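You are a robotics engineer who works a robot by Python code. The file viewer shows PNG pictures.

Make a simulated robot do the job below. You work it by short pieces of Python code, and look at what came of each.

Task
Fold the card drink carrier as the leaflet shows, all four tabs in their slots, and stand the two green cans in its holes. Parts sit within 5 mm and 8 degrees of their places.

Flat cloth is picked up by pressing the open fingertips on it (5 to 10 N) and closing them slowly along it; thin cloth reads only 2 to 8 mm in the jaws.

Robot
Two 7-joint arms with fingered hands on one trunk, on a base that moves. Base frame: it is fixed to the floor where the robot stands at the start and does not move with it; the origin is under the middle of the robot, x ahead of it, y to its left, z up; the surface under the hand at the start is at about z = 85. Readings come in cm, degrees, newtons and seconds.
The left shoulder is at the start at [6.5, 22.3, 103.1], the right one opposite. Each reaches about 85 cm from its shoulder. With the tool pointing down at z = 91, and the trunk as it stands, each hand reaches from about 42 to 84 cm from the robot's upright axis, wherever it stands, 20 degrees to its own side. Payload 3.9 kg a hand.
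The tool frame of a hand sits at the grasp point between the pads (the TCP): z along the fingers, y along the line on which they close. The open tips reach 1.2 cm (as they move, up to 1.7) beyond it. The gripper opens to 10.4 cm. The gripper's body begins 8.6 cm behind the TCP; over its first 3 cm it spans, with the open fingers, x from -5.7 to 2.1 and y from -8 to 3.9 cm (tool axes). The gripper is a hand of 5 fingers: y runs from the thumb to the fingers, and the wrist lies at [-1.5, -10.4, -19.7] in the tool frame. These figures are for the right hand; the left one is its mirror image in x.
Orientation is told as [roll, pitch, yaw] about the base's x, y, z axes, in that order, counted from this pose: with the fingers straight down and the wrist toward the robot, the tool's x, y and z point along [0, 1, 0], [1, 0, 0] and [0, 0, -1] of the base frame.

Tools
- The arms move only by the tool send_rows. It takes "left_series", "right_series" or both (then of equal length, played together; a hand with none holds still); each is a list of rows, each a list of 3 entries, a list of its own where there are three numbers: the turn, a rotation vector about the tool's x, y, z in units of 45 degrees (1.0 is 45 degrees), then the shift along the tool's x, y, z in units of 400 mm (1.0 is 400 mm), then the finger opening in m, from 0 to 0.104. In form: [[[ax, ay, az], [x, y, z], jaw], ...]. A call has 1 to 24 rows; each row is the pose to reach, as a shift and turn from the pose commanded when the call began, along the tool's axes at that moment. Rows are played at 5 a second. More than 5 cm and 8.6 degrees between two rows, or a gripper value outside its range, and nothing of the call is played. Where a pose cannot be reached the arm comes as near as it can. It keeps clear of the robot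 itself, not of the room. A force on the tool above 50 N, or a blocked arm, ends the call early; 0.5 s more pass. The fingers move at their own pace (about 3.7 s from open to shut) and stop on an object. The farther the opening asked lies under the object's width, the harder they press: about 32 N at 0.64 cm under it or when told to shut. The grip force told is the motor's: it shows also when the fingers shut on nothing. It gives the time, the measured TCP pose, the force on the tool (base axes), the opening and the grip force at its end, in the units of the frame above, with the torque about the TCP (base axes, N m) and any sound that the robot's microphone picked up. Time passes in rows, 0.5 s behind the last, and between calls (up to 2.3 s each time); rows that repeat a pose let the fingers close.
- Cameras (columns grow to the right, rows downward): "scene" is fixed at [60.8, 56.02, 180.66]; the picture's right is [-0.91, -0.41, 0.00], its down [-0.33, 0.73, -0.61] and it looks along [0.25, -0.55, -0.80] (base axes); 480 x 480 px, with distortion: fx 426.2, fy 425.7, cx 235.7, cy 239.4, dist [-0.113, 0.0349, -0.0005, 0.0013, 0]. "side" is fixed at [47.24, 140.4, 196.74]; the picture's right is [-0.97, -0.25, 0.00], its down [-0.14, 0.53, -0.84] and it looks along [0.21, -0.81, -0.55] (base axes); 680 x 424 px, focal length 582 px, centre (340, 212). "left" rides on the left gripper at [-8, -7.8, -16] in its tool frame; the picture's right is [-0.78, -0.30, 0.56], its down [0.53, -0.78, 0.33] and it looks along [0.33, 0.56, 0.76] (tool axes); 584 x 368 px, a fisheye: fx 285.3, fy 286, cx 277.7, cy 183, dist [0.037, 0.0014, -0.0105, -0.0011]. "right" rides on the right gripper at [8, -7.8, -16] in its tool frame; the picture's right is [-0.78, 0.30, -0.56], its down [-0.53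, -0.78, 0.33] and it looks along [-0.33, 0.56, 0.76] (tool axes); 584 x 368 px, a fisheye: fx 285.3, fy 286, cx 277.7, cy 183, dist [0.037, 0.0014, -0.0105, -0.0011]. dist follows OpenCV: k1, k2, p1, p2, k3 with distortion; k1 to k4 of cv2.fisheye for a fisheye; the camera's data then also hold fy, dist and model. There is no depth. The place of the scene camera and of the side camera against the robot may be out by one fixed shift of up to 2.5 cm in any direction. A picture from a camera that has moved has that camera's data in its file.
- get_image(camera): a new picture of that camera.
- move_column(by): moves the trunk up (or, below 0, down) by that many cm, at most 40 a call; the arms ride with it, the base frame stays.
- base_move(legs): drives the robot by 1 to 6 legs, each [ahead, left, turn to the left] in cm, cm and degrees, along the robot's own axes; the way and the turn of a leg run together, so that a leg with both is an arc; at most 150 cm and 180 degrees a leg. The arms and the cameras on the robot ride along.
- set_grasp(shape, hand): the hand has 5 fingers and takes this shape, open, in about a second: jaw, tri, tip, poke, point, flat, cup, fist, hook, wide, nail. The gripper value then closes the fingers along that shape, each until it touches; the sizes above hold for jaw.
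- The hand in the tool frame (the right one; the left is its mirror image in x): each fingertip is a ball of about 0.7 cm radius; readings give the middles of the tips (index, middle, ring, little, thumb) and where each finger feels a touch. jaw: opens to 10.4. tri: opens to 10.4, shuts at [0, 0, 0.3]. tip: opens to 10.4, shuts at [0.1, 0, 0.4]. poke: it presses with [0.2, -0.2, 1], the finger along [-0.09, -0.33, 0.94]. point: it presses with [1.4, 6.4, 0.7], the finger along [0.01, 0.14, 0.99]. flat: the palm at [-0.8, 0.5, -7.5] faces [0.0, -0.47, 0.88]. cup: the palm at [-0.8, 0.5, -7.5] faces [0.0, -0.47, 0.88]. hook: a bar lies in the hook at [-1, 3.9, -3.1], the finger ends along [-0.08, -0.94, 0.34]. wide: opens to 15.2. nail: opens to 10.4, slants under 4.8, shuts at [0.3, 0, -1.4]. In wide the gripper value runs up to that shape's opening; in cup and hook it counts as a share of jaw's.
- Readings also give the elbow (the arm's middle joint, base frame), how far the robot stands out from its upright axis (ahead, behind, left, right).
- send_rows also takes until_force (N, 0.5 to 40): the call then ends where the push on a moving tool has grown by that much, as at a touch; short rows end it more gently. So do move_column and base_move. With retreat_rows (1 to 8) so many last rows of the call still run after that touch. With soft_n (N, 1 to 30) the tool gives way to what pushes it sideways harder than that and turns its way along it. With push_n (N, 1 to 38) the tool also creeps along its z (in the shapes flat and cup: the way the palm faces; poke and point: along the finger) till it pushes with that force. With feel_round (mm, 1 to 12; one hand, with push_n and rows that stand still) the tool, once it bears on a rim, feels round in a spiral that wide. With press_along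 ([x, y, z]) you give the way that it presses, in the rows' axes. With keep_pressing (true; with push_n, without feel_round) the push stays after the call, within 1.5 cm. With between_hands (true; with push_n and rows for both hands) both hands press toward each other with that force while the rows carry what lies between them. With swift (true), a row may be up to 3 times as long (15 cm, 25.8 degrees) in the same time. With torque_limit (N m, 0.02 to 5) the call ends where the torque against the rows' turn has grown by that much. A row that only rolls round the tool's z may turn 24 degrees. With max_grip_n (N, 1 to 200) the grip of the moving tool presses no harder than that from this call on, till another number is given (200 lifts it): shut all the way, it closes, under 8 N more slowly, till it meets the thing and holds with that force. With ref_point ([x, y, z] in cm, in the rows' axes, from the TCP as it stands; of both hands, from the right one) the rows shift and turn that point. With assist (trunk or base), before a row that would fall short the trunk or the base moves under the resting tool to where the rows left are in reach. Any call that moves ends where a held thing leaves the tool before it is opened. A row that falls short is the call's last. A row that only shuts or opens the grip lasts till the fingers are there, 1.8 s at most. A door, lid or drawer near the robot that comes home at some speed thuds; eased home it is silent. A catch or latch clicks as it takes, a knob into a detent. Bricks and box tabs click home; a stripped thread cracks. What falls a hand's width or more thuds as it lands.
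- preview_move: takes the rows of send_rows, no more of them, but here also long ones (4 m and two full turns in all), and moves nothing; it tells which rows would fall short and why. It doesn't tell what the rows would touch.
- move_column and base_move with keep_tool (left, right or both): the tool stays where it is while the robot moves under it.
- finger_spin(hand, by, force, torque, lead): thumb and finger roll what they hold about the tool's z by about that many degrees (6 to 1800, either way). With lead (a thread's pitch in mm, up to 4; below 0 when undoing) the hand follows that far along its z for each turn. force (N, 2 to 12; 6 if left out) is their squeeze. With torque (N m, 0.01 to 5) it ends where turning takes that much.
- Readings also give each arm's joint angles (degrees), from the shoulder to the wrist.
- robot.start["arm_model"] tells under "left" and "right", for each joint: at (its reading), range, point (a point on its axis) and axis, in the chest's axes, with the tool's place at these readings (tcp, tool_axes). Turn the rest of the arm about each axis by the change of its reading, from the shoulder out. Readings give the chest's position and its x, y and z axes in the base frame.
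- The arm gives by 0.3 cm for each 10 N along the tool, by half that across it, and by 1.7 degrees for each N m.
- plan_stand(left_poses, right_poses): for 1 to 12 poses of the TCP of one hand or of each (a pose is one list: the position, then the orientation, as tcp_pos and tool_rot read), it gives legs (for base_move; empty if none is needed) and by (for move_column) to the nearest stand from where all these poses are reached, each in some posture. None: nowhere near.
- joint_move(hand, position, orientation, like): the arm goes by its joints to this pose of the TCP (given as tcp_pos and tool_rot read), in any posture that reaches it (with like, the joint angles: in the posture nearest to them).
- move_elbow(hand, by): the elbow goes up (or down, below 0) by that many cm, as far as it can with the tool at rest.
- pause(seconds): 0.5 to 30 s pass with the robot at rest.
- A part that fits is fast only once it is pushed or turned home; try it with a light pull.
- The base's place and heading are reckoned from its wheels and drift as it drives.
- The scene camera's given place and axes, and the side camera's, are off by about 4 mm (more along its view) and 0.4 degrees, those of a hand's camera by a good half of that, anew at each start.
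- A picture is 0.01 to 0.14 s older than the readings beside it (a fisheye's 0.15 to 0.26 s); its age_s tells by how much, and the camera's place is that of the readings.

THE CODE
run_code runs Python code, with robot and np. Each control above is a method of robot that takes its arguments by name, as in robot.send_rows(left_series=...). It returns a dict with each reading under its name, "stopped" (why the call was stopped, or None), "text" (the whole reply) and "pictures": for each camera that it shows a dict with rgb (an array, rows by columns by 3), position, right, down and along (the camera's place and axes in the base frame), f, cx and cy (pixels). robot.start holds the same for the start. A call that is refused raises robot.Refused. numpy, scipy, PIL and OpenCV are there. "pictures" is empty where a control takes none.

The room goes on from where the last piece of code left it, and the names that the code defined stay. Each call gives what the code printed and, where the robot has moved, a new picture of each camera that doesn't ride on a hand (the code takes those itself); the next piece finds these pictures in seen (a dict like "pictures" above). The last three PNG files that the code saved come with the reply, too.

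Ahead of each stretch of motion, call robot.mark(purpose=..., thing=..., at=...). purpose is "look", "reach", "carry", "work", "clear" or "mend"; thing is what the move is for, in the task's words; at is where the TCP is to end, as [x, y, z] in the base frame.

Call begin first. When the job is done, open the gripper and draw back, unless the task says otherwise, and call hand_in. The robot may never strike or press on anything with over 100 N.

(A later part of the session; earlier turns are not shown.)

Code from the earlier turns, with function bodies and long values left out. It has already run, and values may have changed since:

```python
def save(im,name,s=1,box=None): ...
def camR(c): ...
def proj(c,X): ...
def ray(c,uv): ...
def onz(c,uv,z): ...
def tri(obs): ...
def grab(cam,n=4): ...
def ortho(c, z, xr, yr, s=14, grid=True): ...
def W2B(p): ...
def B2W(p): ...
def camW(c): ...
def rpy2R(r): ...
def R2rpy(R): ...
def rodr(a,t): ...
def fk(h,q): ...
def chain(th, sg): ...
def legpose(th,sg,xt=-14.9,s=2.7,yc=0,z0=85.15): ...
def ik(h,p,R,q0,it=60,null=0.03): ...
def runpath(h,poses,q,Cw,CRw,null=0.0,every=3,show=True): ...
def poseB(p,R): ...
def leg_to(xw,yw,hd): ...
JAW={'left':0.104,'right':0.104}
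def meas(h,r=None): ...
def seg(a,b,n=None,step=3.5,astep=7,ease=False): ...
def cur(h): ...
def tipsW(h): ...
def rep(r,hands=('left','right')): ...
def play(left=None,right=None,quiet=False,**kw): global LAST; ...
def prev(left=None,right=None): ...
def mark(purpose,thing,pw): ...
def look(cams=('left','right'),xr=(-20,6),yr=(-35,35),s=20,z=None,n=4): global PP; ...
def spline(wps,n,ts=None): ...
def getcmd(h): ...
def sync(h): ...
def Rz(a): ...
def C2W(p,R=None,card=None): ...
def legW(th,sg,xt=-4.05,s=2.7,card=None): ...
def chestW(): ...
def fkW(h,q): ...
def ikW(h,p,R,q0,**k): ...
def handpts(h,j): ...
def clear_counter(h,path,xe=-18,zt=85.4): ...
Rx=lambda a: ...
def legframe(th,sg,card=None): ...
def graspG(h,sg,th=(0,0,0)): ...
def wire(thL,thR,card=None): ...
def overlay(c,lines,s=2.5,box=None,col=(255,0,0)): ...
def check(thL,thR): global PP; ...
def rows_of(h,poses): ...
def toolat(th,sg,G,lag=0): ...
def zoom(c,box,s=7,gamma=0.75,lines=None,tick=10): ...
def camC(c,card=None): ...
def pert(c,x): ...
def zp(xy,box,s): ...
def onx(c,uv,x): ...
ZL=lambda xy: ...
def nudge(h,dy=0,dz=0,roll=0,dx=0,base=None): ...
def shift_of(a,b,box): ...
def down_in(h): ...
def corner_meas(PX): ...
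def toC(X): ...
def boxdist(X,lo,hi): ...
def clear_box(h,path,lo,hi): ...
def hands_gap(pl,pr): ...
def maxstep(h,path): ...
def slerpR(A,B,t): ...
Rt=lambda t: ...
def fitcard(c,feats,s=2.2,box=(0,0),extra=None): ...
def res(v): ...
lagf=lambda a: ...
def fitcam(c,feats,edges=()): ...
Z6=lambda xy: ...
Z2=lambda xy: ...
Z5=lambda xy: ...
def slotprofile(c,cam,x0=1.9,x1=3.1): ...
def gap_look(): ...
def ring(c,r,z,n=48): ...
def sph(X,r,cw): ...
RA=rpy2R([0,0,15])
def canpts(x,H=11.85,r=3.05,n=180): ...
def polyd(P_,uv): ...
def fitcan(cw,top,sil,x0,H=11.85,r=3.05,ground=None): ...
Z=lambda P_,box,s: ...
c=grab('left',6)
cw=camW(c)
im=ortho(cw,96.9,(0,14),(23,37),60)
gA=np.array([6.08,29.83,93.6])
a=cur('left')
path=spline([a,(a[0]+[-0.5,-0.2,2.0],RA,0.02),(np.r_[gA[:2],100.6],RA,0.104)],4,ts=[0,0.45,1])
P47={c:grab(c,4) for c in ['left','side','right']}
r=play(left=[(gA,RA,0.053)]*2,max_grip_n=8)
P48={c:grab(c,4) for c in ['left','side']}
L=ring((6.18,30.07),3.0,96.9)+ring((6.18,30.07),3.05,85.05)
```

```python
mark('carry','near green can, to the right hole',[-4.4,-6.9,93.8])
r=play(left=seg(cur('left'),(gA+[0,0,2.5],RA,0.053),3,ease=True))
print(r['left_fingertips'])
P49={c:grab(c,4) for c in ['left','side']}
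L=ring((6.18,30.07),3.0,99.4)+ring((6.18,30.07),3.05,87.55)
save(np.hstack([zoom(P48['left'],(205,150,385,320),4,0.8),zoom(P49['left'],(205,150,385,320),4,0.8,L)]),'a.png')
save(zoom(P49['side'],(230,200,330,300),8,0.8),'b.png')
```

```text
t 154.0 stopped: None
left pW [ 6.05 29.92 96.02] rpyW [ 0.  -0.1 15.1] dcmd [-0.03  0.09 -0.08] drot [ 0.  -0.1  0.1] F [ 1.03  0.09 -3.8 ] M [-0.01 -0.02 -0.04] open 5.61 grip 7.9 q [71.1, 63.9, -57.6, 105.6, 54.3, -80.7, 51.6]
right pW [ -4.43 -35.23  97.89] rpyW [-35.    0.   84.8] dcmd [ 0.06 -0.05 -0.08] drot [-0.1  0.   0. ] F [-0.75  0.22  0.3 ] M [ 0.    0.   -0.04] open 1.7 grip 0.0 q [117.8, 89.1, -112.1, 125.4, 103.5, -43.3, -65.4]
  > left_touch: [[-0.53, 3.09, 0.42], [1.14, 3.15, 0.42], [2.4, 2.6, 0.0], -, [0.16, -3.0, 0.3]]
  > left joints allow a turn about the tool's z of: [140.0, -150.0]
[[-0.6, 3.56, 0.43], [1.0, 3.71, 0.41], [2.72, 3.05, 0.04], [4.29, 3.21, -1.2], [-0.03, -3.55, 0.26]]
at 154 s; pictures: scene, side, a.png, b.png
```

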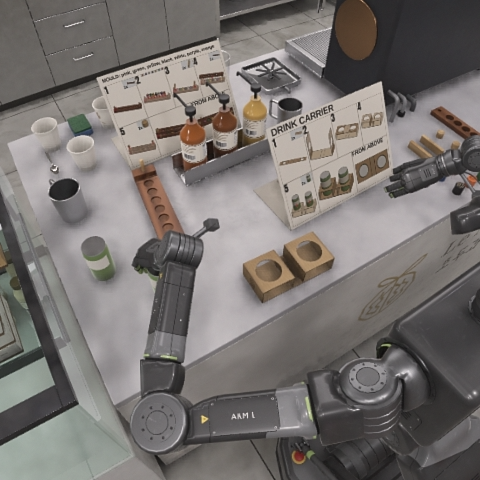

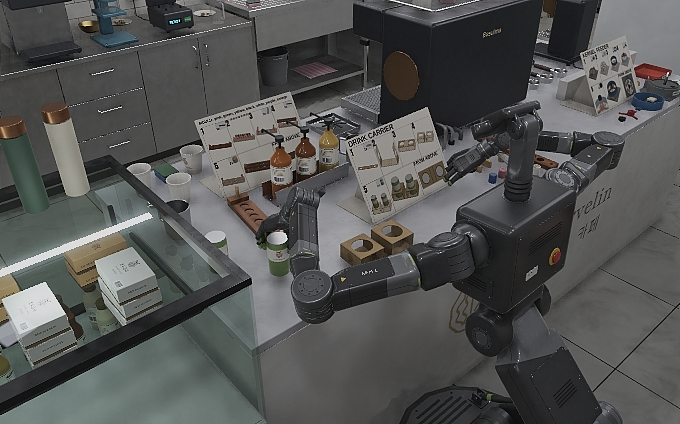

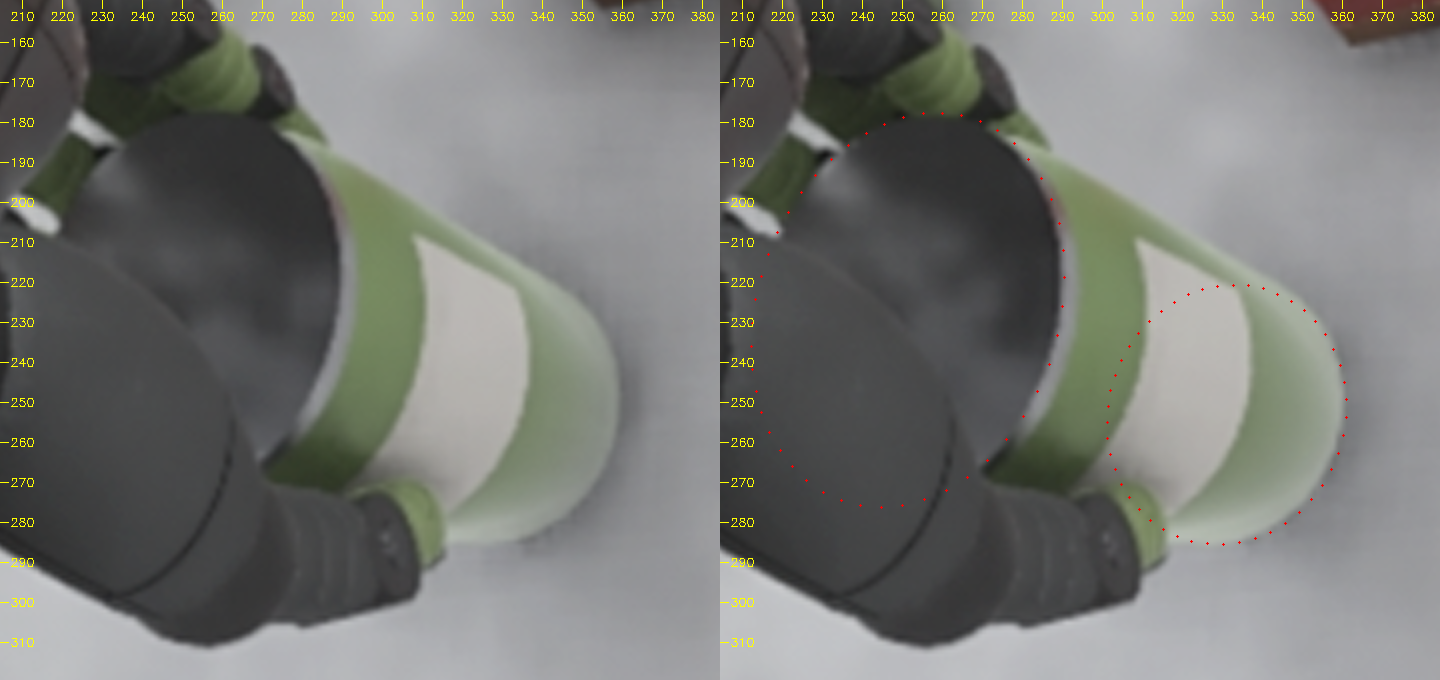

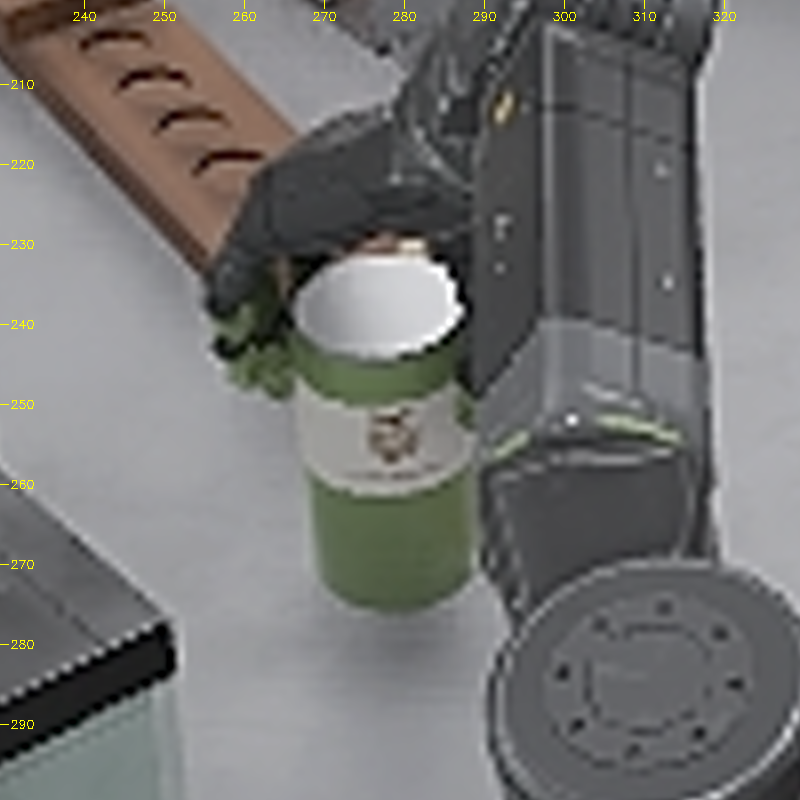

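```python
RH=rpy2R([0,0,-35]); cb=np.array([0.16,0.19,8.47])
HR=np.array([-4.4,-6.55]); 
hv=np.r_[HR,91.8]-RH@cb
a=cur('left')
wps=[a,(np.array([4.3,23.5,100.3]),rpy2R([0,0,6]),0.053),(np.array([-0.8,7,102]),rpy2R([0,0,-17]),0.053),(hv+[0.5,1.9,0.9],rpy2R([0,0,-32.5]),0.053),(hv,RH,0.053)]
path=spline(wps,16,ts=[0,0.27,0.6,0.87,1])
print(maxstep('left',path)); rr=prev(left=path)
if 'every row is in reach' in rr:
    r=play(left=path)
    P50={c:grab(c,6) for c in ['left','right']}
    save(np.vstack([P50['left']['rgb'],P50['right']['rgb']]),'a.png',2)
    save(ortho(camW(P50['left']),90.25,(-12,4),(-14,12),45),'b.png')
```

```text
(np.float64(3.69), np.float64(4.36))
PREVIEW every row is in reach
left fingertips at the last pose, as now bent (base frame): [[69.2, -15.6, 99.8], [70.8, -15.1, 99.8], [72.1, -13.9, 100.2], [73.6, -13.5, 101.4], [67.2, -8.6, 99.9]]
t 158.5 stopped: None
left pW [ -4.71  -6.49 100.21] rpyW [  0.1   0.2 -34.7] dcmd [-0.06  0.08 -0.06] drot [0.2 0.1 0.3] F [ 0.13  1.42 -3.4 ] M [0.03 0.02 0.01] open 5.56 grip 7.8 q [81.5, 25.1, -64.7, 118.8, 59.6, -90.1, 49.9]
right pW [ -4.59 -35.23  98.03] rpyW [-35.   -0.1  84.8] dcmd [-0.09 -0.05  0.06] drot [0. 0. 0.] F [-0.25 -0.17  0.3 ] M [-0.01  0.02  0.  ] open 1.7 grip 0.1 q [117.9, 89.1, -112.0, 125.5, 103.5, -43.4, -65.2]
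  > left_touch: [[-0.54, 3.06, 0.37], [0.9, 3.21, 0.38], [2.39, 2.59, 0.07], -, [-0.01, -2.96, 0.36]]
  > left joints allow a turn about the tool's z of: [200.0, -150.0]
at 158 s; pictures: scene, side, a.png, b.png
```

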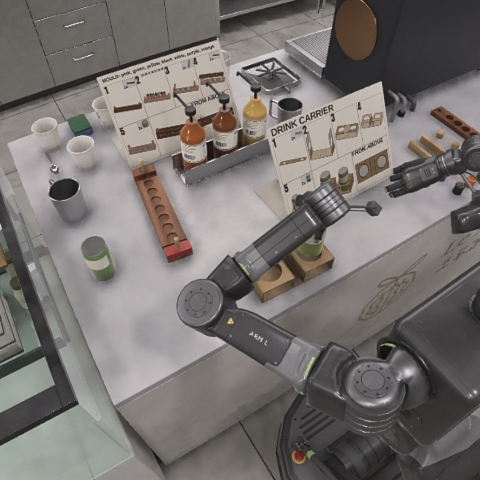

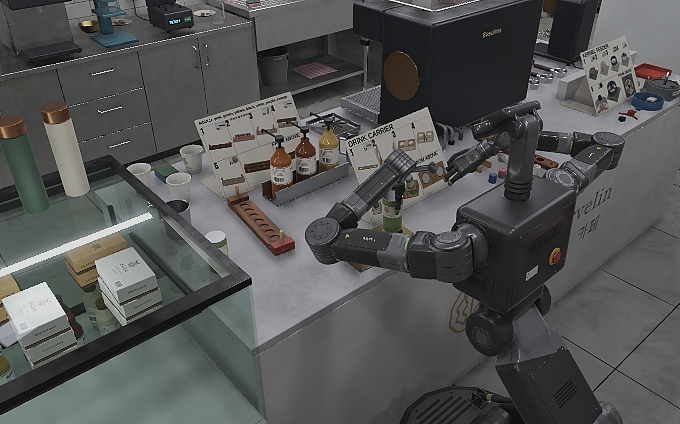

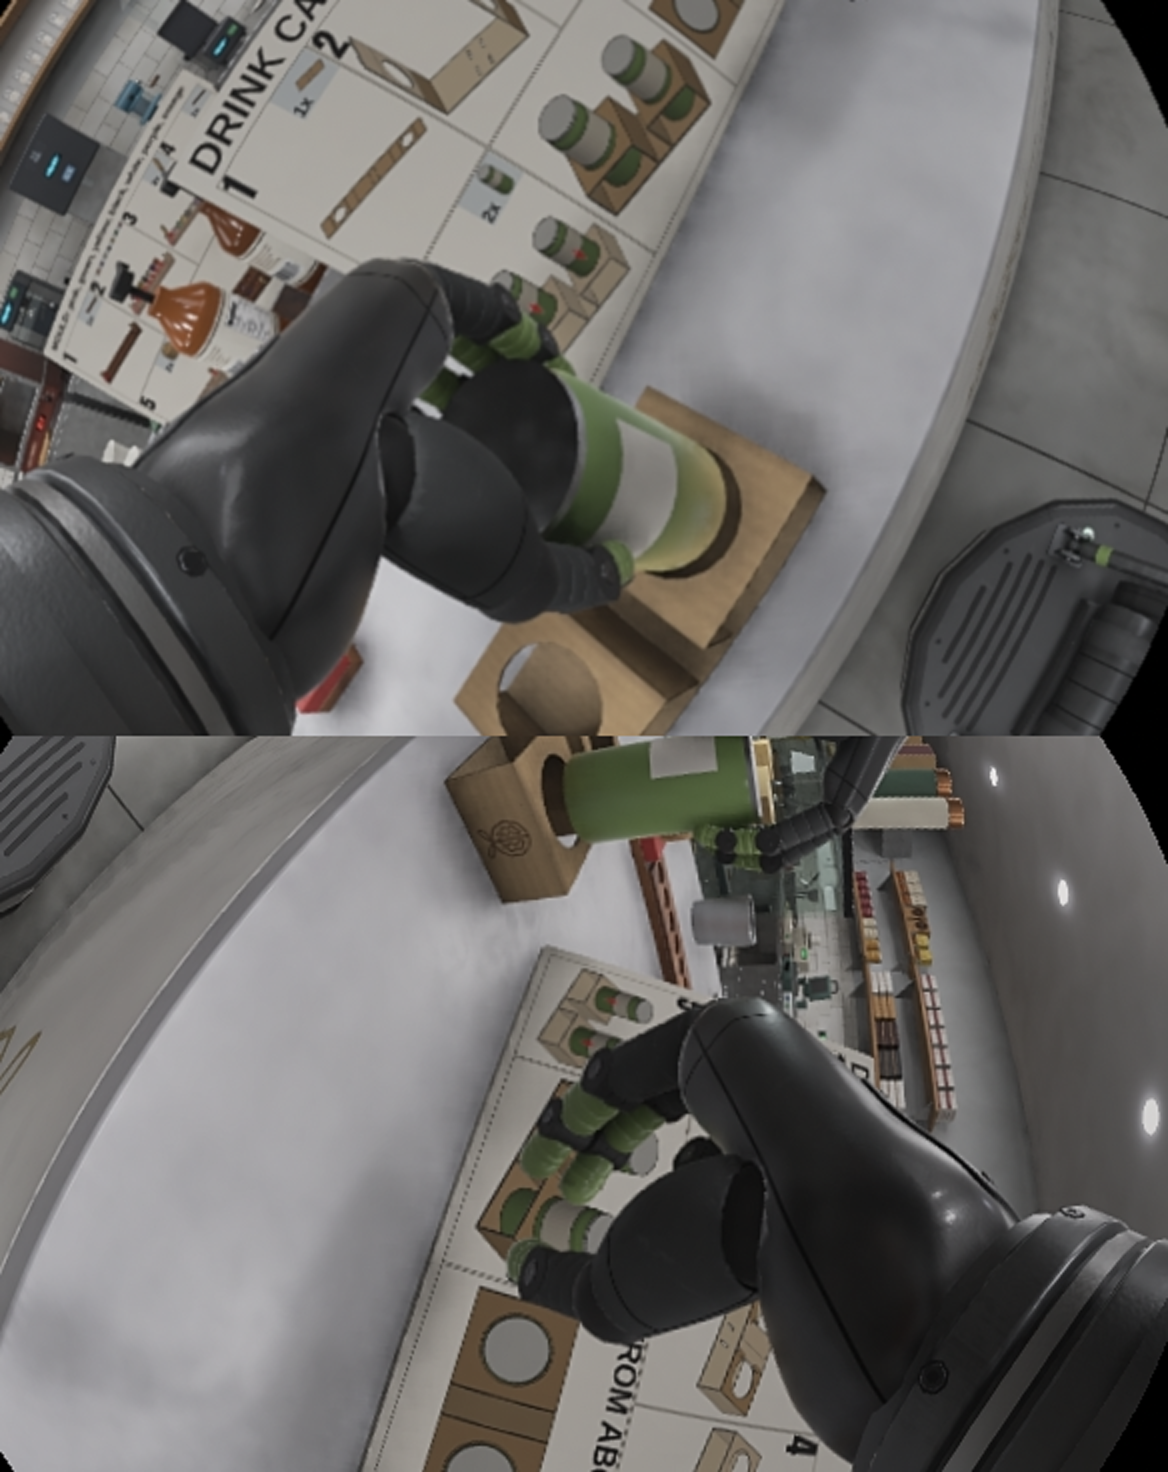

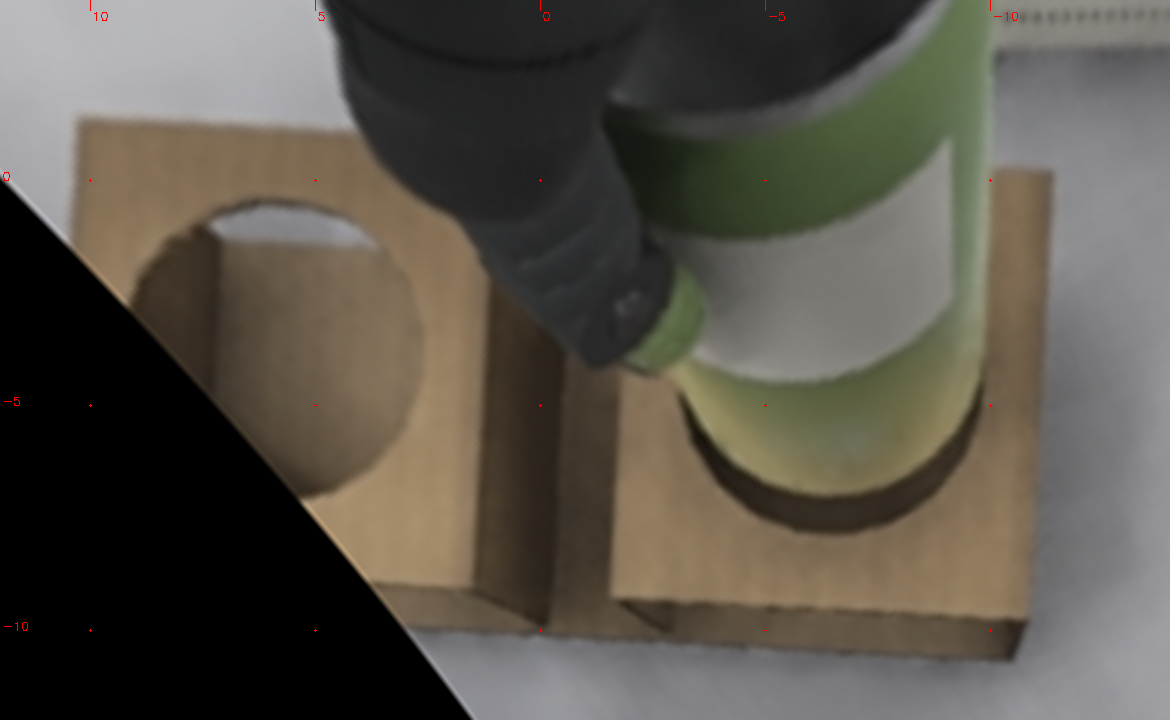

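```python
c=grab('left',16); cw=camW(c); print(cw['position'])
im=ortho(cw,85.28,(-11,2),(-6,8),70).astype(float)
im=np.clip((im-20)*2.6,0,255).astype(np.uint8)
save(im,'a.png')
p,R=meas('left'); bc=p+R@cb; print(bc)
L=ring(bc[:2],3.05,bc[2])+ring(bc[:2],3.0,bc[2]+11.85)+ring((-4.52,-6.51),3.35,90.25)
save(zoom(c,(205,150,420,335),5,0.8,L),'b.png')
```

```text
[-15.58  -8.86 116.16]
[-4.48 -6.44 91.74]
at 158 s; pictures: a.png, b.png
```

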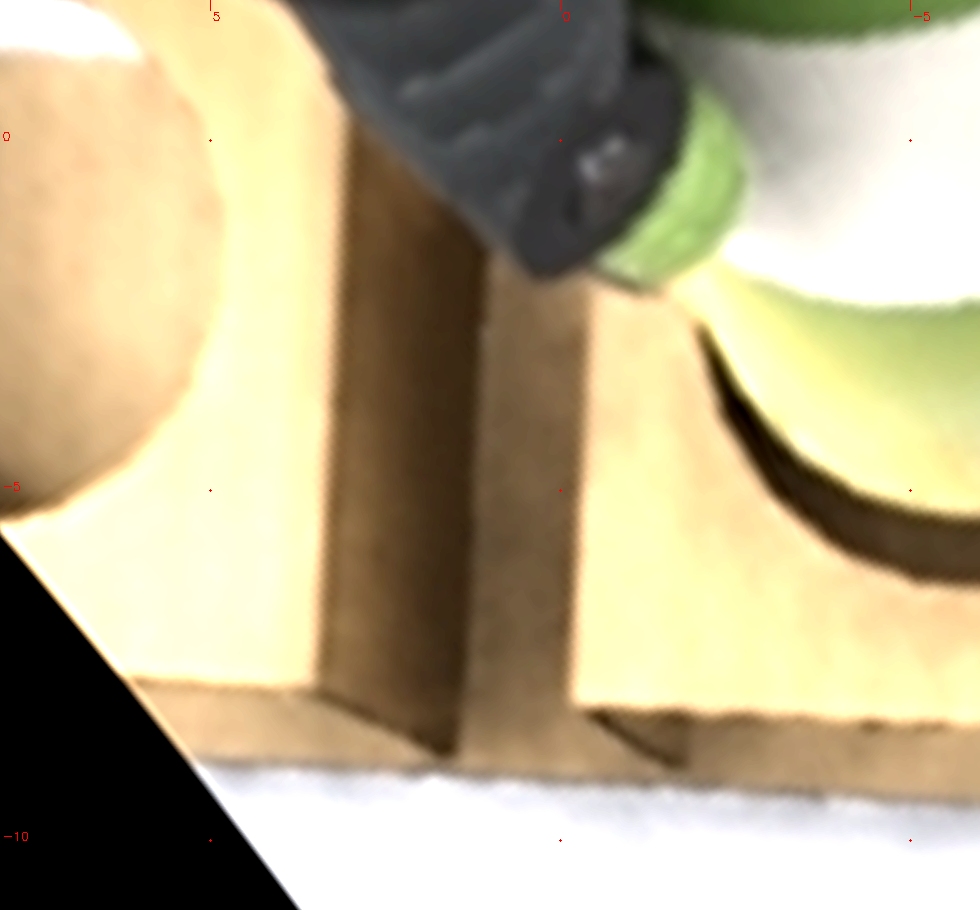

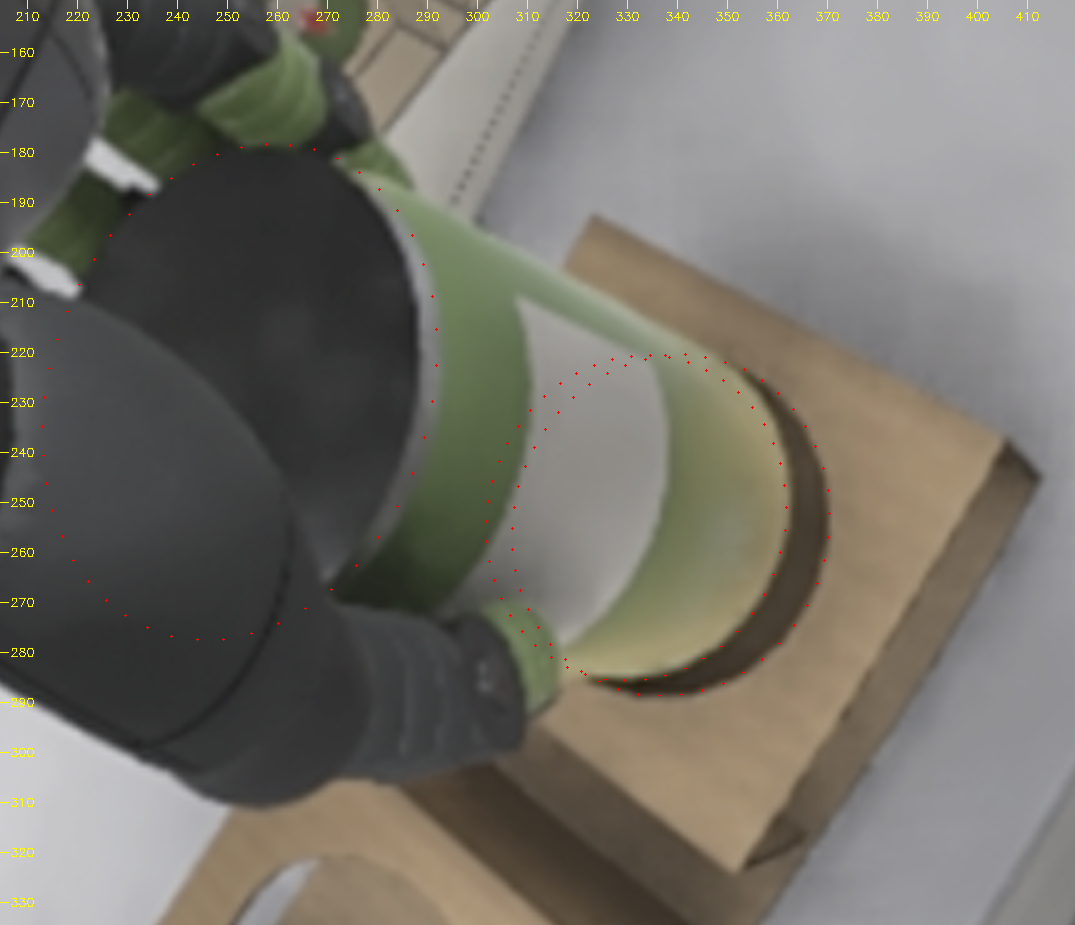

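```python
a=cur('left'); tgt=a[0]+np.array([-0.03,-0.05,-6.46-0.25])
mark('carry','near green can, into the right hole',tgt)
path=spline([a,(a[0]+[-0.03,-0.05,-5.8],RH,0.053),(tgt,RH,0.053)],16,ts=[0,0.75,1])
r=play(left=path,until_force=3)
P51={c:grab(c,6) for c in ['left','right']}
save(np.vstack([P51['left']['rgb'],P51['right']['rgb']]),'a.png',2)
save(ortho(camW(P51['left']),90.25,(-12,4),(-14,12),45),'b.png')
```

```text
t 162.4 stopped: stopped in row 16 (left hand): the force on the tool changed by as much as was asked; the commanded pose now lies on the row's line, as far along as the tool got
left pW [-4.67 -6.63 94.13] rpyW [  0.1   0.2 -34.7] dcmd [0.01 0.   0.24] drot [0.2 0.1 0.3] F [-0.66 -0.45 -1.9 ] M [-0.03  0.01 -0.02] open 5.58 grip 7.7 q [74.3, 26.6, -69.3, 119.8, 51.1, -85.1, 49.9]
right pW [ -4.6  -35.23  98.03] rpyW [-35.   -0.1  84.8] dcmd [-0.11 -0.05  0.06] drot [0. 0. 0.] F [ 0.75 -0.22  0.9 ] M [ 0.03 -0.01  0.01] open 1.7 grip 0.1 q [117.9, 89.1, -112.0, 125.5, 103.5, -43.4, -65.2]
  > left_touch: [[-0.56, 3.07, 0.39], [1.07, 3.24, 0.38], [2.46, 2.68, 0.02], -, [0.08, -2.94, 0.31]]
  > left joints allow a turn about the tool's z of: [210.0, -150.0]
  > stopped in row 16 (left hand): the force on the tool changed by as much as was asked; the commanded pose now lies on the row's line, as far along as the tool got
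at 162 s; pictures: scene, side, a.png, b.png
```

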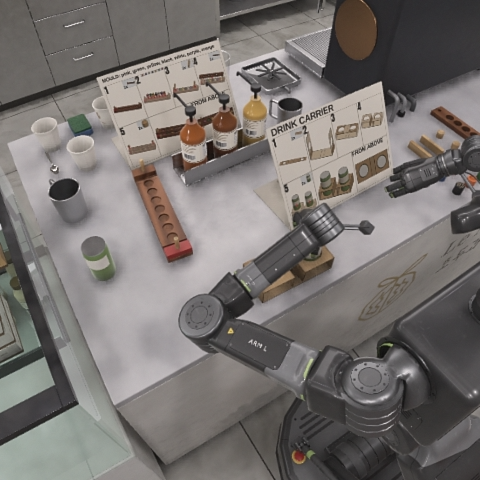

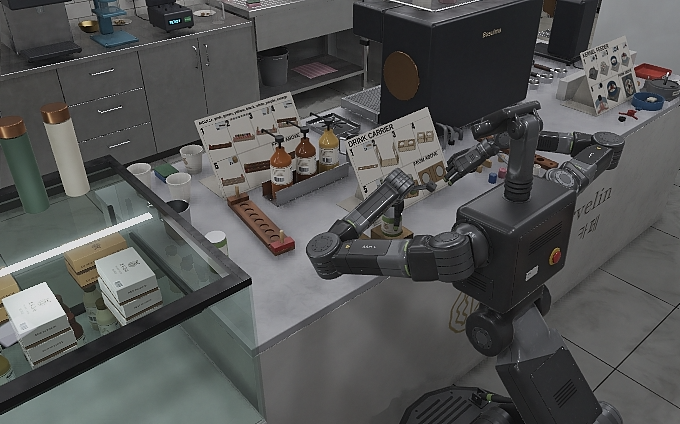

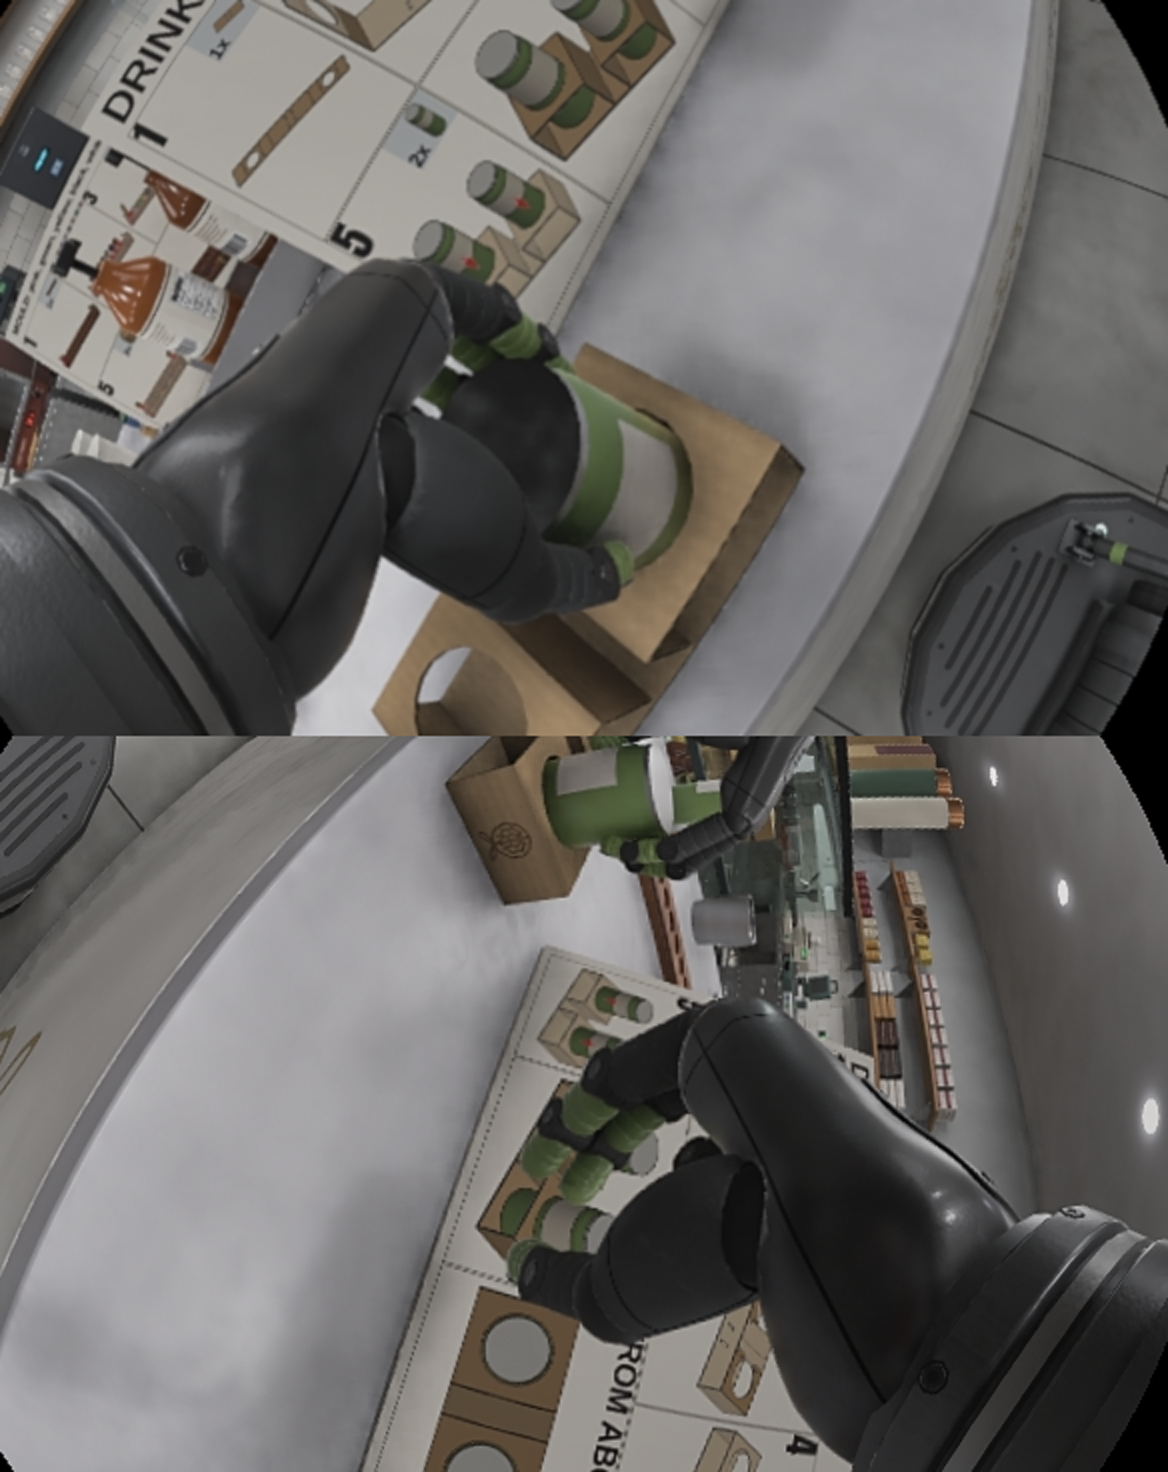

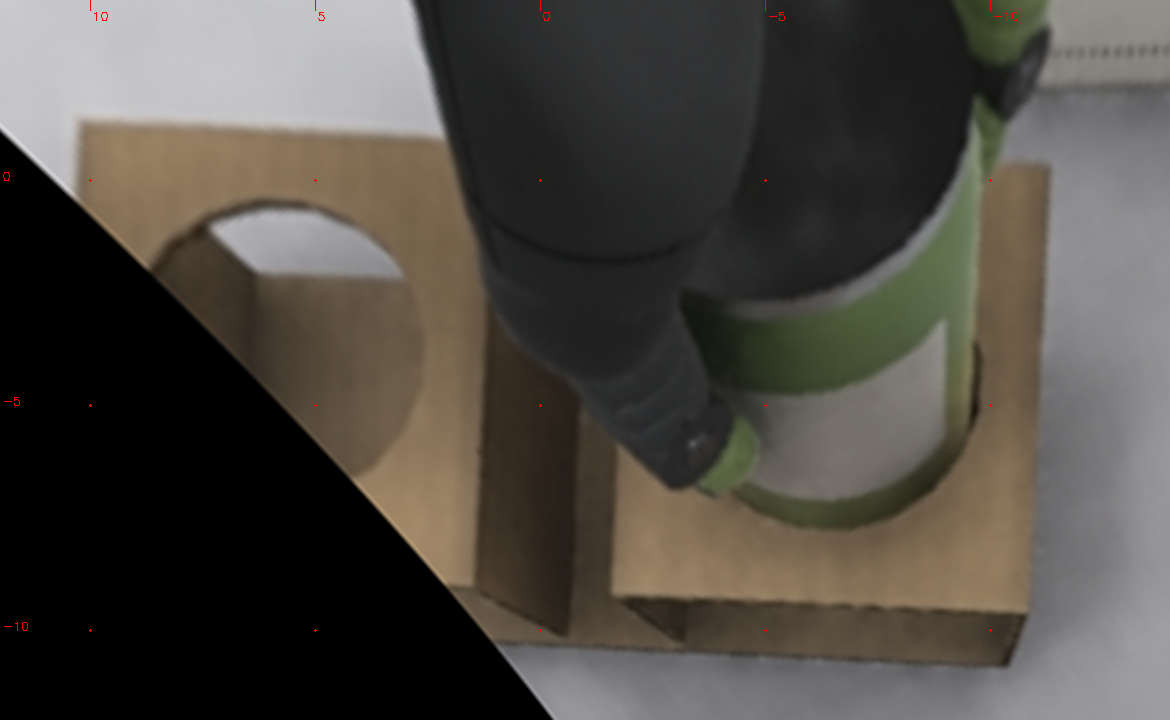

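```python
a=cur('left'); p=a[0]+[0,0,-0.08]
RB=rpy2R([0,0,25]); gB=np.r_[np.array([21.9,41.3]),85.05]-RB@cb; print(gB)
mark('clear','green can in the right hole',p+[0,0,7])
r=play(left=[(p,RH,0.053),(p,RH,0.085)]); print(r['left_fingertips'])
assert r['left_opening']>7.5 and not r['stopped']
a=cur('left')
wps=[a,(p+[0,0,3.5],RH,0.085),(p+[0.1,0.2,7],RH,0.085),(np.array([3,9,103.5]),rpy2R([0,0,-15]),0.085),(np.r_[gB[:2]+[-1.5,-2.5],102.6],rpy2R([0,0,22]),0.09),(np.r_[gB[:2],101.3],RB,0.09)]
path=spline(wps,21,ts=[0,2.3,4.2,9.5,19,21])
print(maxstep('left',path)); rr=prev(left=path+[(gB,RB,0.09)])
if 'every row is in reach' in rr:
    mark('reach','far green can',gB)
    r=play(left=path); print(B2W(r['left_elbow']))
    P52={c:grab(c,6) for c in ['left','right','scene']}
    save(ortho(camW(P52['left']),96.9,(14,30),(33,49),55),'a.png')
    save(zoom(P52['scene'],(232,205,345,310),9,0.9),'b.png')
```

```text
[21.8  41.07 93.52]
t 163.9 stopped: None
left pW [-4.58 -6.68 93.9 ] rpyW [  0.1   0.1 -34.7] dcmd [ 0.1  -0.04  0.09] drot [0.1 0.  0.3] F [0.08 0.42 0.2 ] M [-0.02 -0.02  0.  ] open 8.65 grip 0.0 q [74.2, 26.5, -69.4, 119.8, 50.9, -85.0, 49.9]
right pW [ -4.62 -35.24  98.04] rpyW [-35.   -0.1  84.8] dcmd [-0.12 -0.06  0.07] drot [0. 0. 0.] F [-0.2   0.47  0.3 ] M [-0.02 -0.   -0.01] open 1.7 grip 0.1 q [117.9, 89.1, -112.0, 125.5, 103.5, -43.4, -65.2]
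  > left joints allow a turn about the tool's z of: [210.0, -150.0]
[[-0.61, 4.84, 0.43], [1.04, 5.05, 0.43], [2.81, 4.91, 0.0], [4.23, 5.04, -1.64], [-0.04, -5.14, 0.32]]
(np.float64(4.23), np.float64(3.89))
PREVIEW every row is in reach
left fingertips at the last pose, as now bent (base frame): [[121.9, 11.2, 93.1], [122.2, 12.8, 93.1], [122.4, 14.4, 93.5], [122.7, 16.0, 95.1], [112.1, 13.4, 93.2]]
t 169.4 stopped: None
left pW [ 21.88  41.02 101.42] rpyW [ 0.1  0.1 25. ] dcmd [ 0.08 -0.06  0.12] drot [ 0.   0.1 -0. ] F [ 0.22 -0.33 -0.8 ] M [-0.01  0.02  0.04] open 8.98 grip 0.0 q [89.5, 38.8, -56.6, 43.1, 49.6, -73.8, 23.7]
right pW [ -4.58 -35.14  97.94] rpyW [-35.   -0.1  84.8] dcmd [-0.08  0.04 -0.03] drot [0. 0. 0.] F [ 0.53 -0.24 -1.  ] M [ 0.01 -0.01  0.02] open 1.7 grip 0.0 q [118.0, 89.2, -111.9, 125.5, 103.7, -43.6, -65.3]
  > left joints allow a turn about the tool's z of: [30.0, -40.0]
[-17.24  35.35 112.66]
at 169 s; pictures: scene, side, a.png, b.png
```

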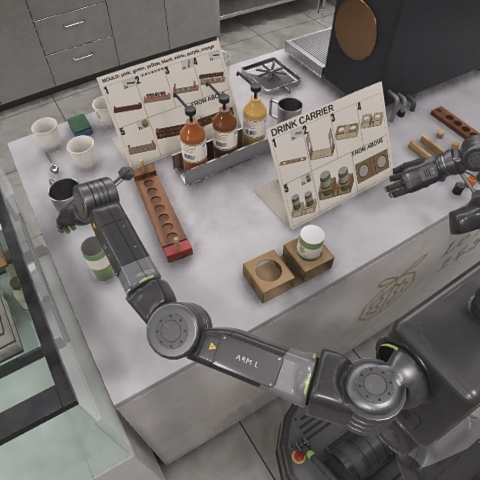

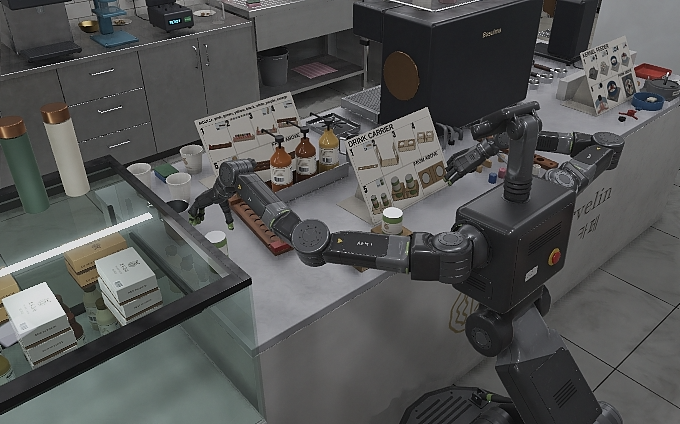

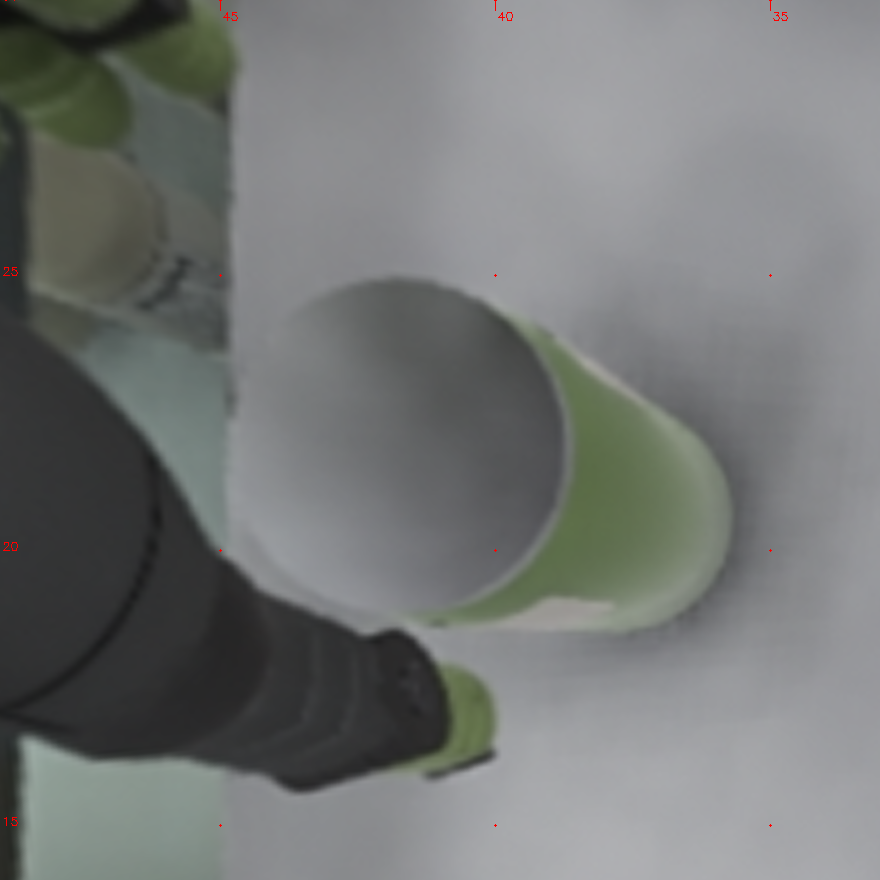

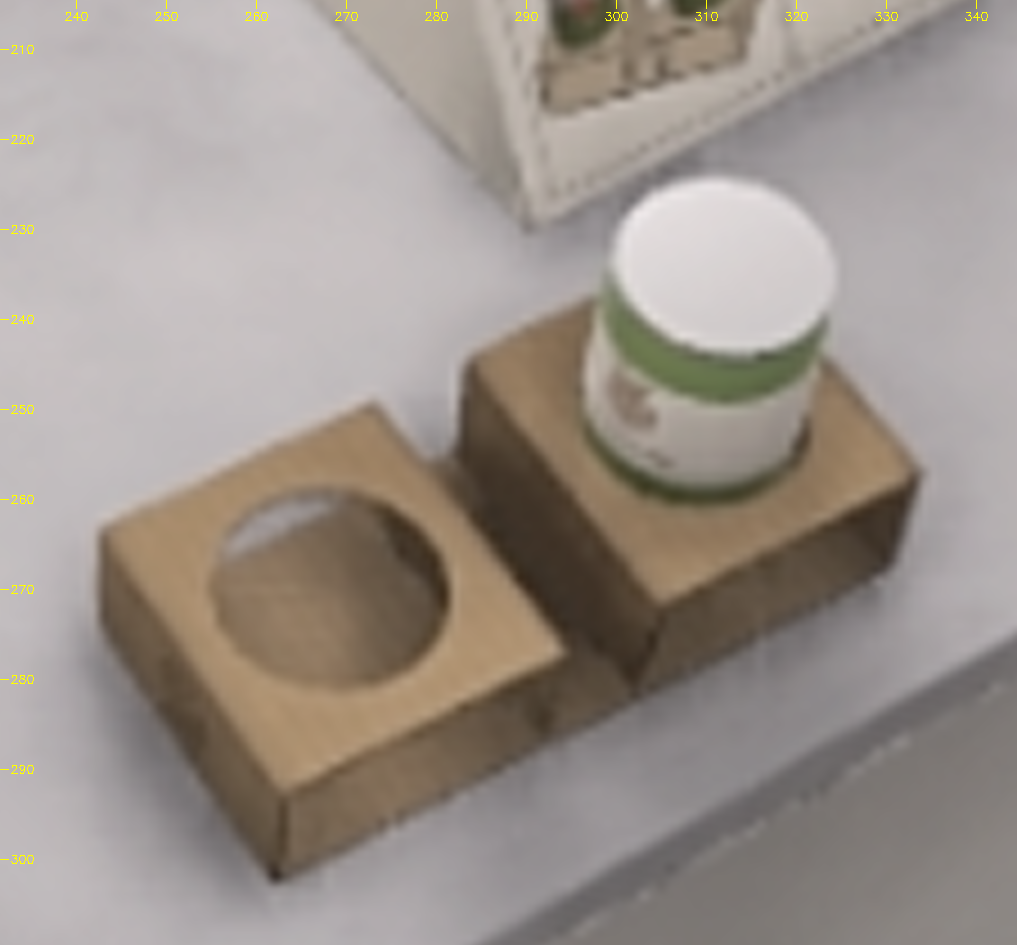

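```python
gB=np.r_[np.array([21.92,41.75]),85.05]-RB@np.array([0.2,0.2,8.47]); print(gB)
mark('reach','far green can',gB)
a=cur('left')
path=spline([a,(gB+[0,0,4.5],RB,0.09),(gB,RB,0.09)],5,ts=[0,0.4,1])
r=play(left=path)
assert not r['stopped'] and np.linalg.norm(r['left_contact_force'])<2.5
r=play(left=[(gB,RB,0.053)]*2,max_grip_n=8)
print(r['left_fingertips'])
P53={c:grab(c,4) for c in ['left']}
L=ring((21.92,41.75),3.0,96.9)+ring((21.92,41.75),3.05,85.05)
save(zoom(P53['left'],(195,125,400,350),5,0.8,L),'a.png')
```

```text
[21.82 41.48 93.52]
t 170.8 stopped: None
left pW [21.9  41.42 93.48] rpyW [ 0.1  0.1 25. ] dcmd [ 0.08 -0.06 -0.04] drot [ 0.   0.1 -0. ] F [ 0.83 -0.16  0.4 ] M [ 0.03 -0.02 -0.02] open 8.98 grip 0.0 q [81.1, 40.2, -57.9, 44.4, 50.1, -65.6, 26.4]
right pW [ -4.58 -35.13  97.94] rpyW [-35.   -0.1  84.8] dcmd [-0.08  0.05 -0.03] drot [0. 0. 0.] F [ 0.19  0.61 -0.2 ] M [0.03 0.01 0.02] open 1.7 grip 0.1 q [117.8, 89.1, -112.1, 125.5, 103.6, -43.4, -65.4]
  > left joints allow a turn about the tool's z of: [40.0, -40.0]
t 172.4 stopped: None
left pW [21.9  41.43 93.43] rpyW [ 0.1  0.1 25. ] dcmd [ 0.07 -0.05 -0.09] drot [ 0.   0.1 -0. ] F [0.36 0.   0.2 ] M [-0.02 -0.    0.01] open 5.74 grip 8.1 q [81.1, 40.2, -57.9, 44.4, 50.2, -65.6, 26.4]
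right pW [ -4.57 -35.14  97.93] rpyW [-35.   -0.1  84.8] dcmd [-0.07  0.05 -0.04] drot [0. 0. 0.] F [0.66 0.45 0.  ] M [0.   0.01 0.01] open 1.7 grip 0.1 q [117.9, 89.1, -112.1, 125.5, 103.6, -43.4, -65.4]
  > left_mean force: [0.05, -0.14, -0.19]
  > left_touch: [[-0.41, 3.02, 0.37], [1.03, 3.12, 0.38], -, -, [-0.03, -3.24, 0.32]]
  > right_mean force: [0.17, 0.06, -0.19]
  > left joints allow a turn about the tool's z of: [40.0, -40.0]
[[-0.57, 3.53, 0.41], [1.16, 3.62, 0.39], [2.81, 2.97, 0.03], [4.26, 3.12, -1.19], [0.06, -3.77, 0.27]]
at 172 s; pictures: scene, side, a.png
```

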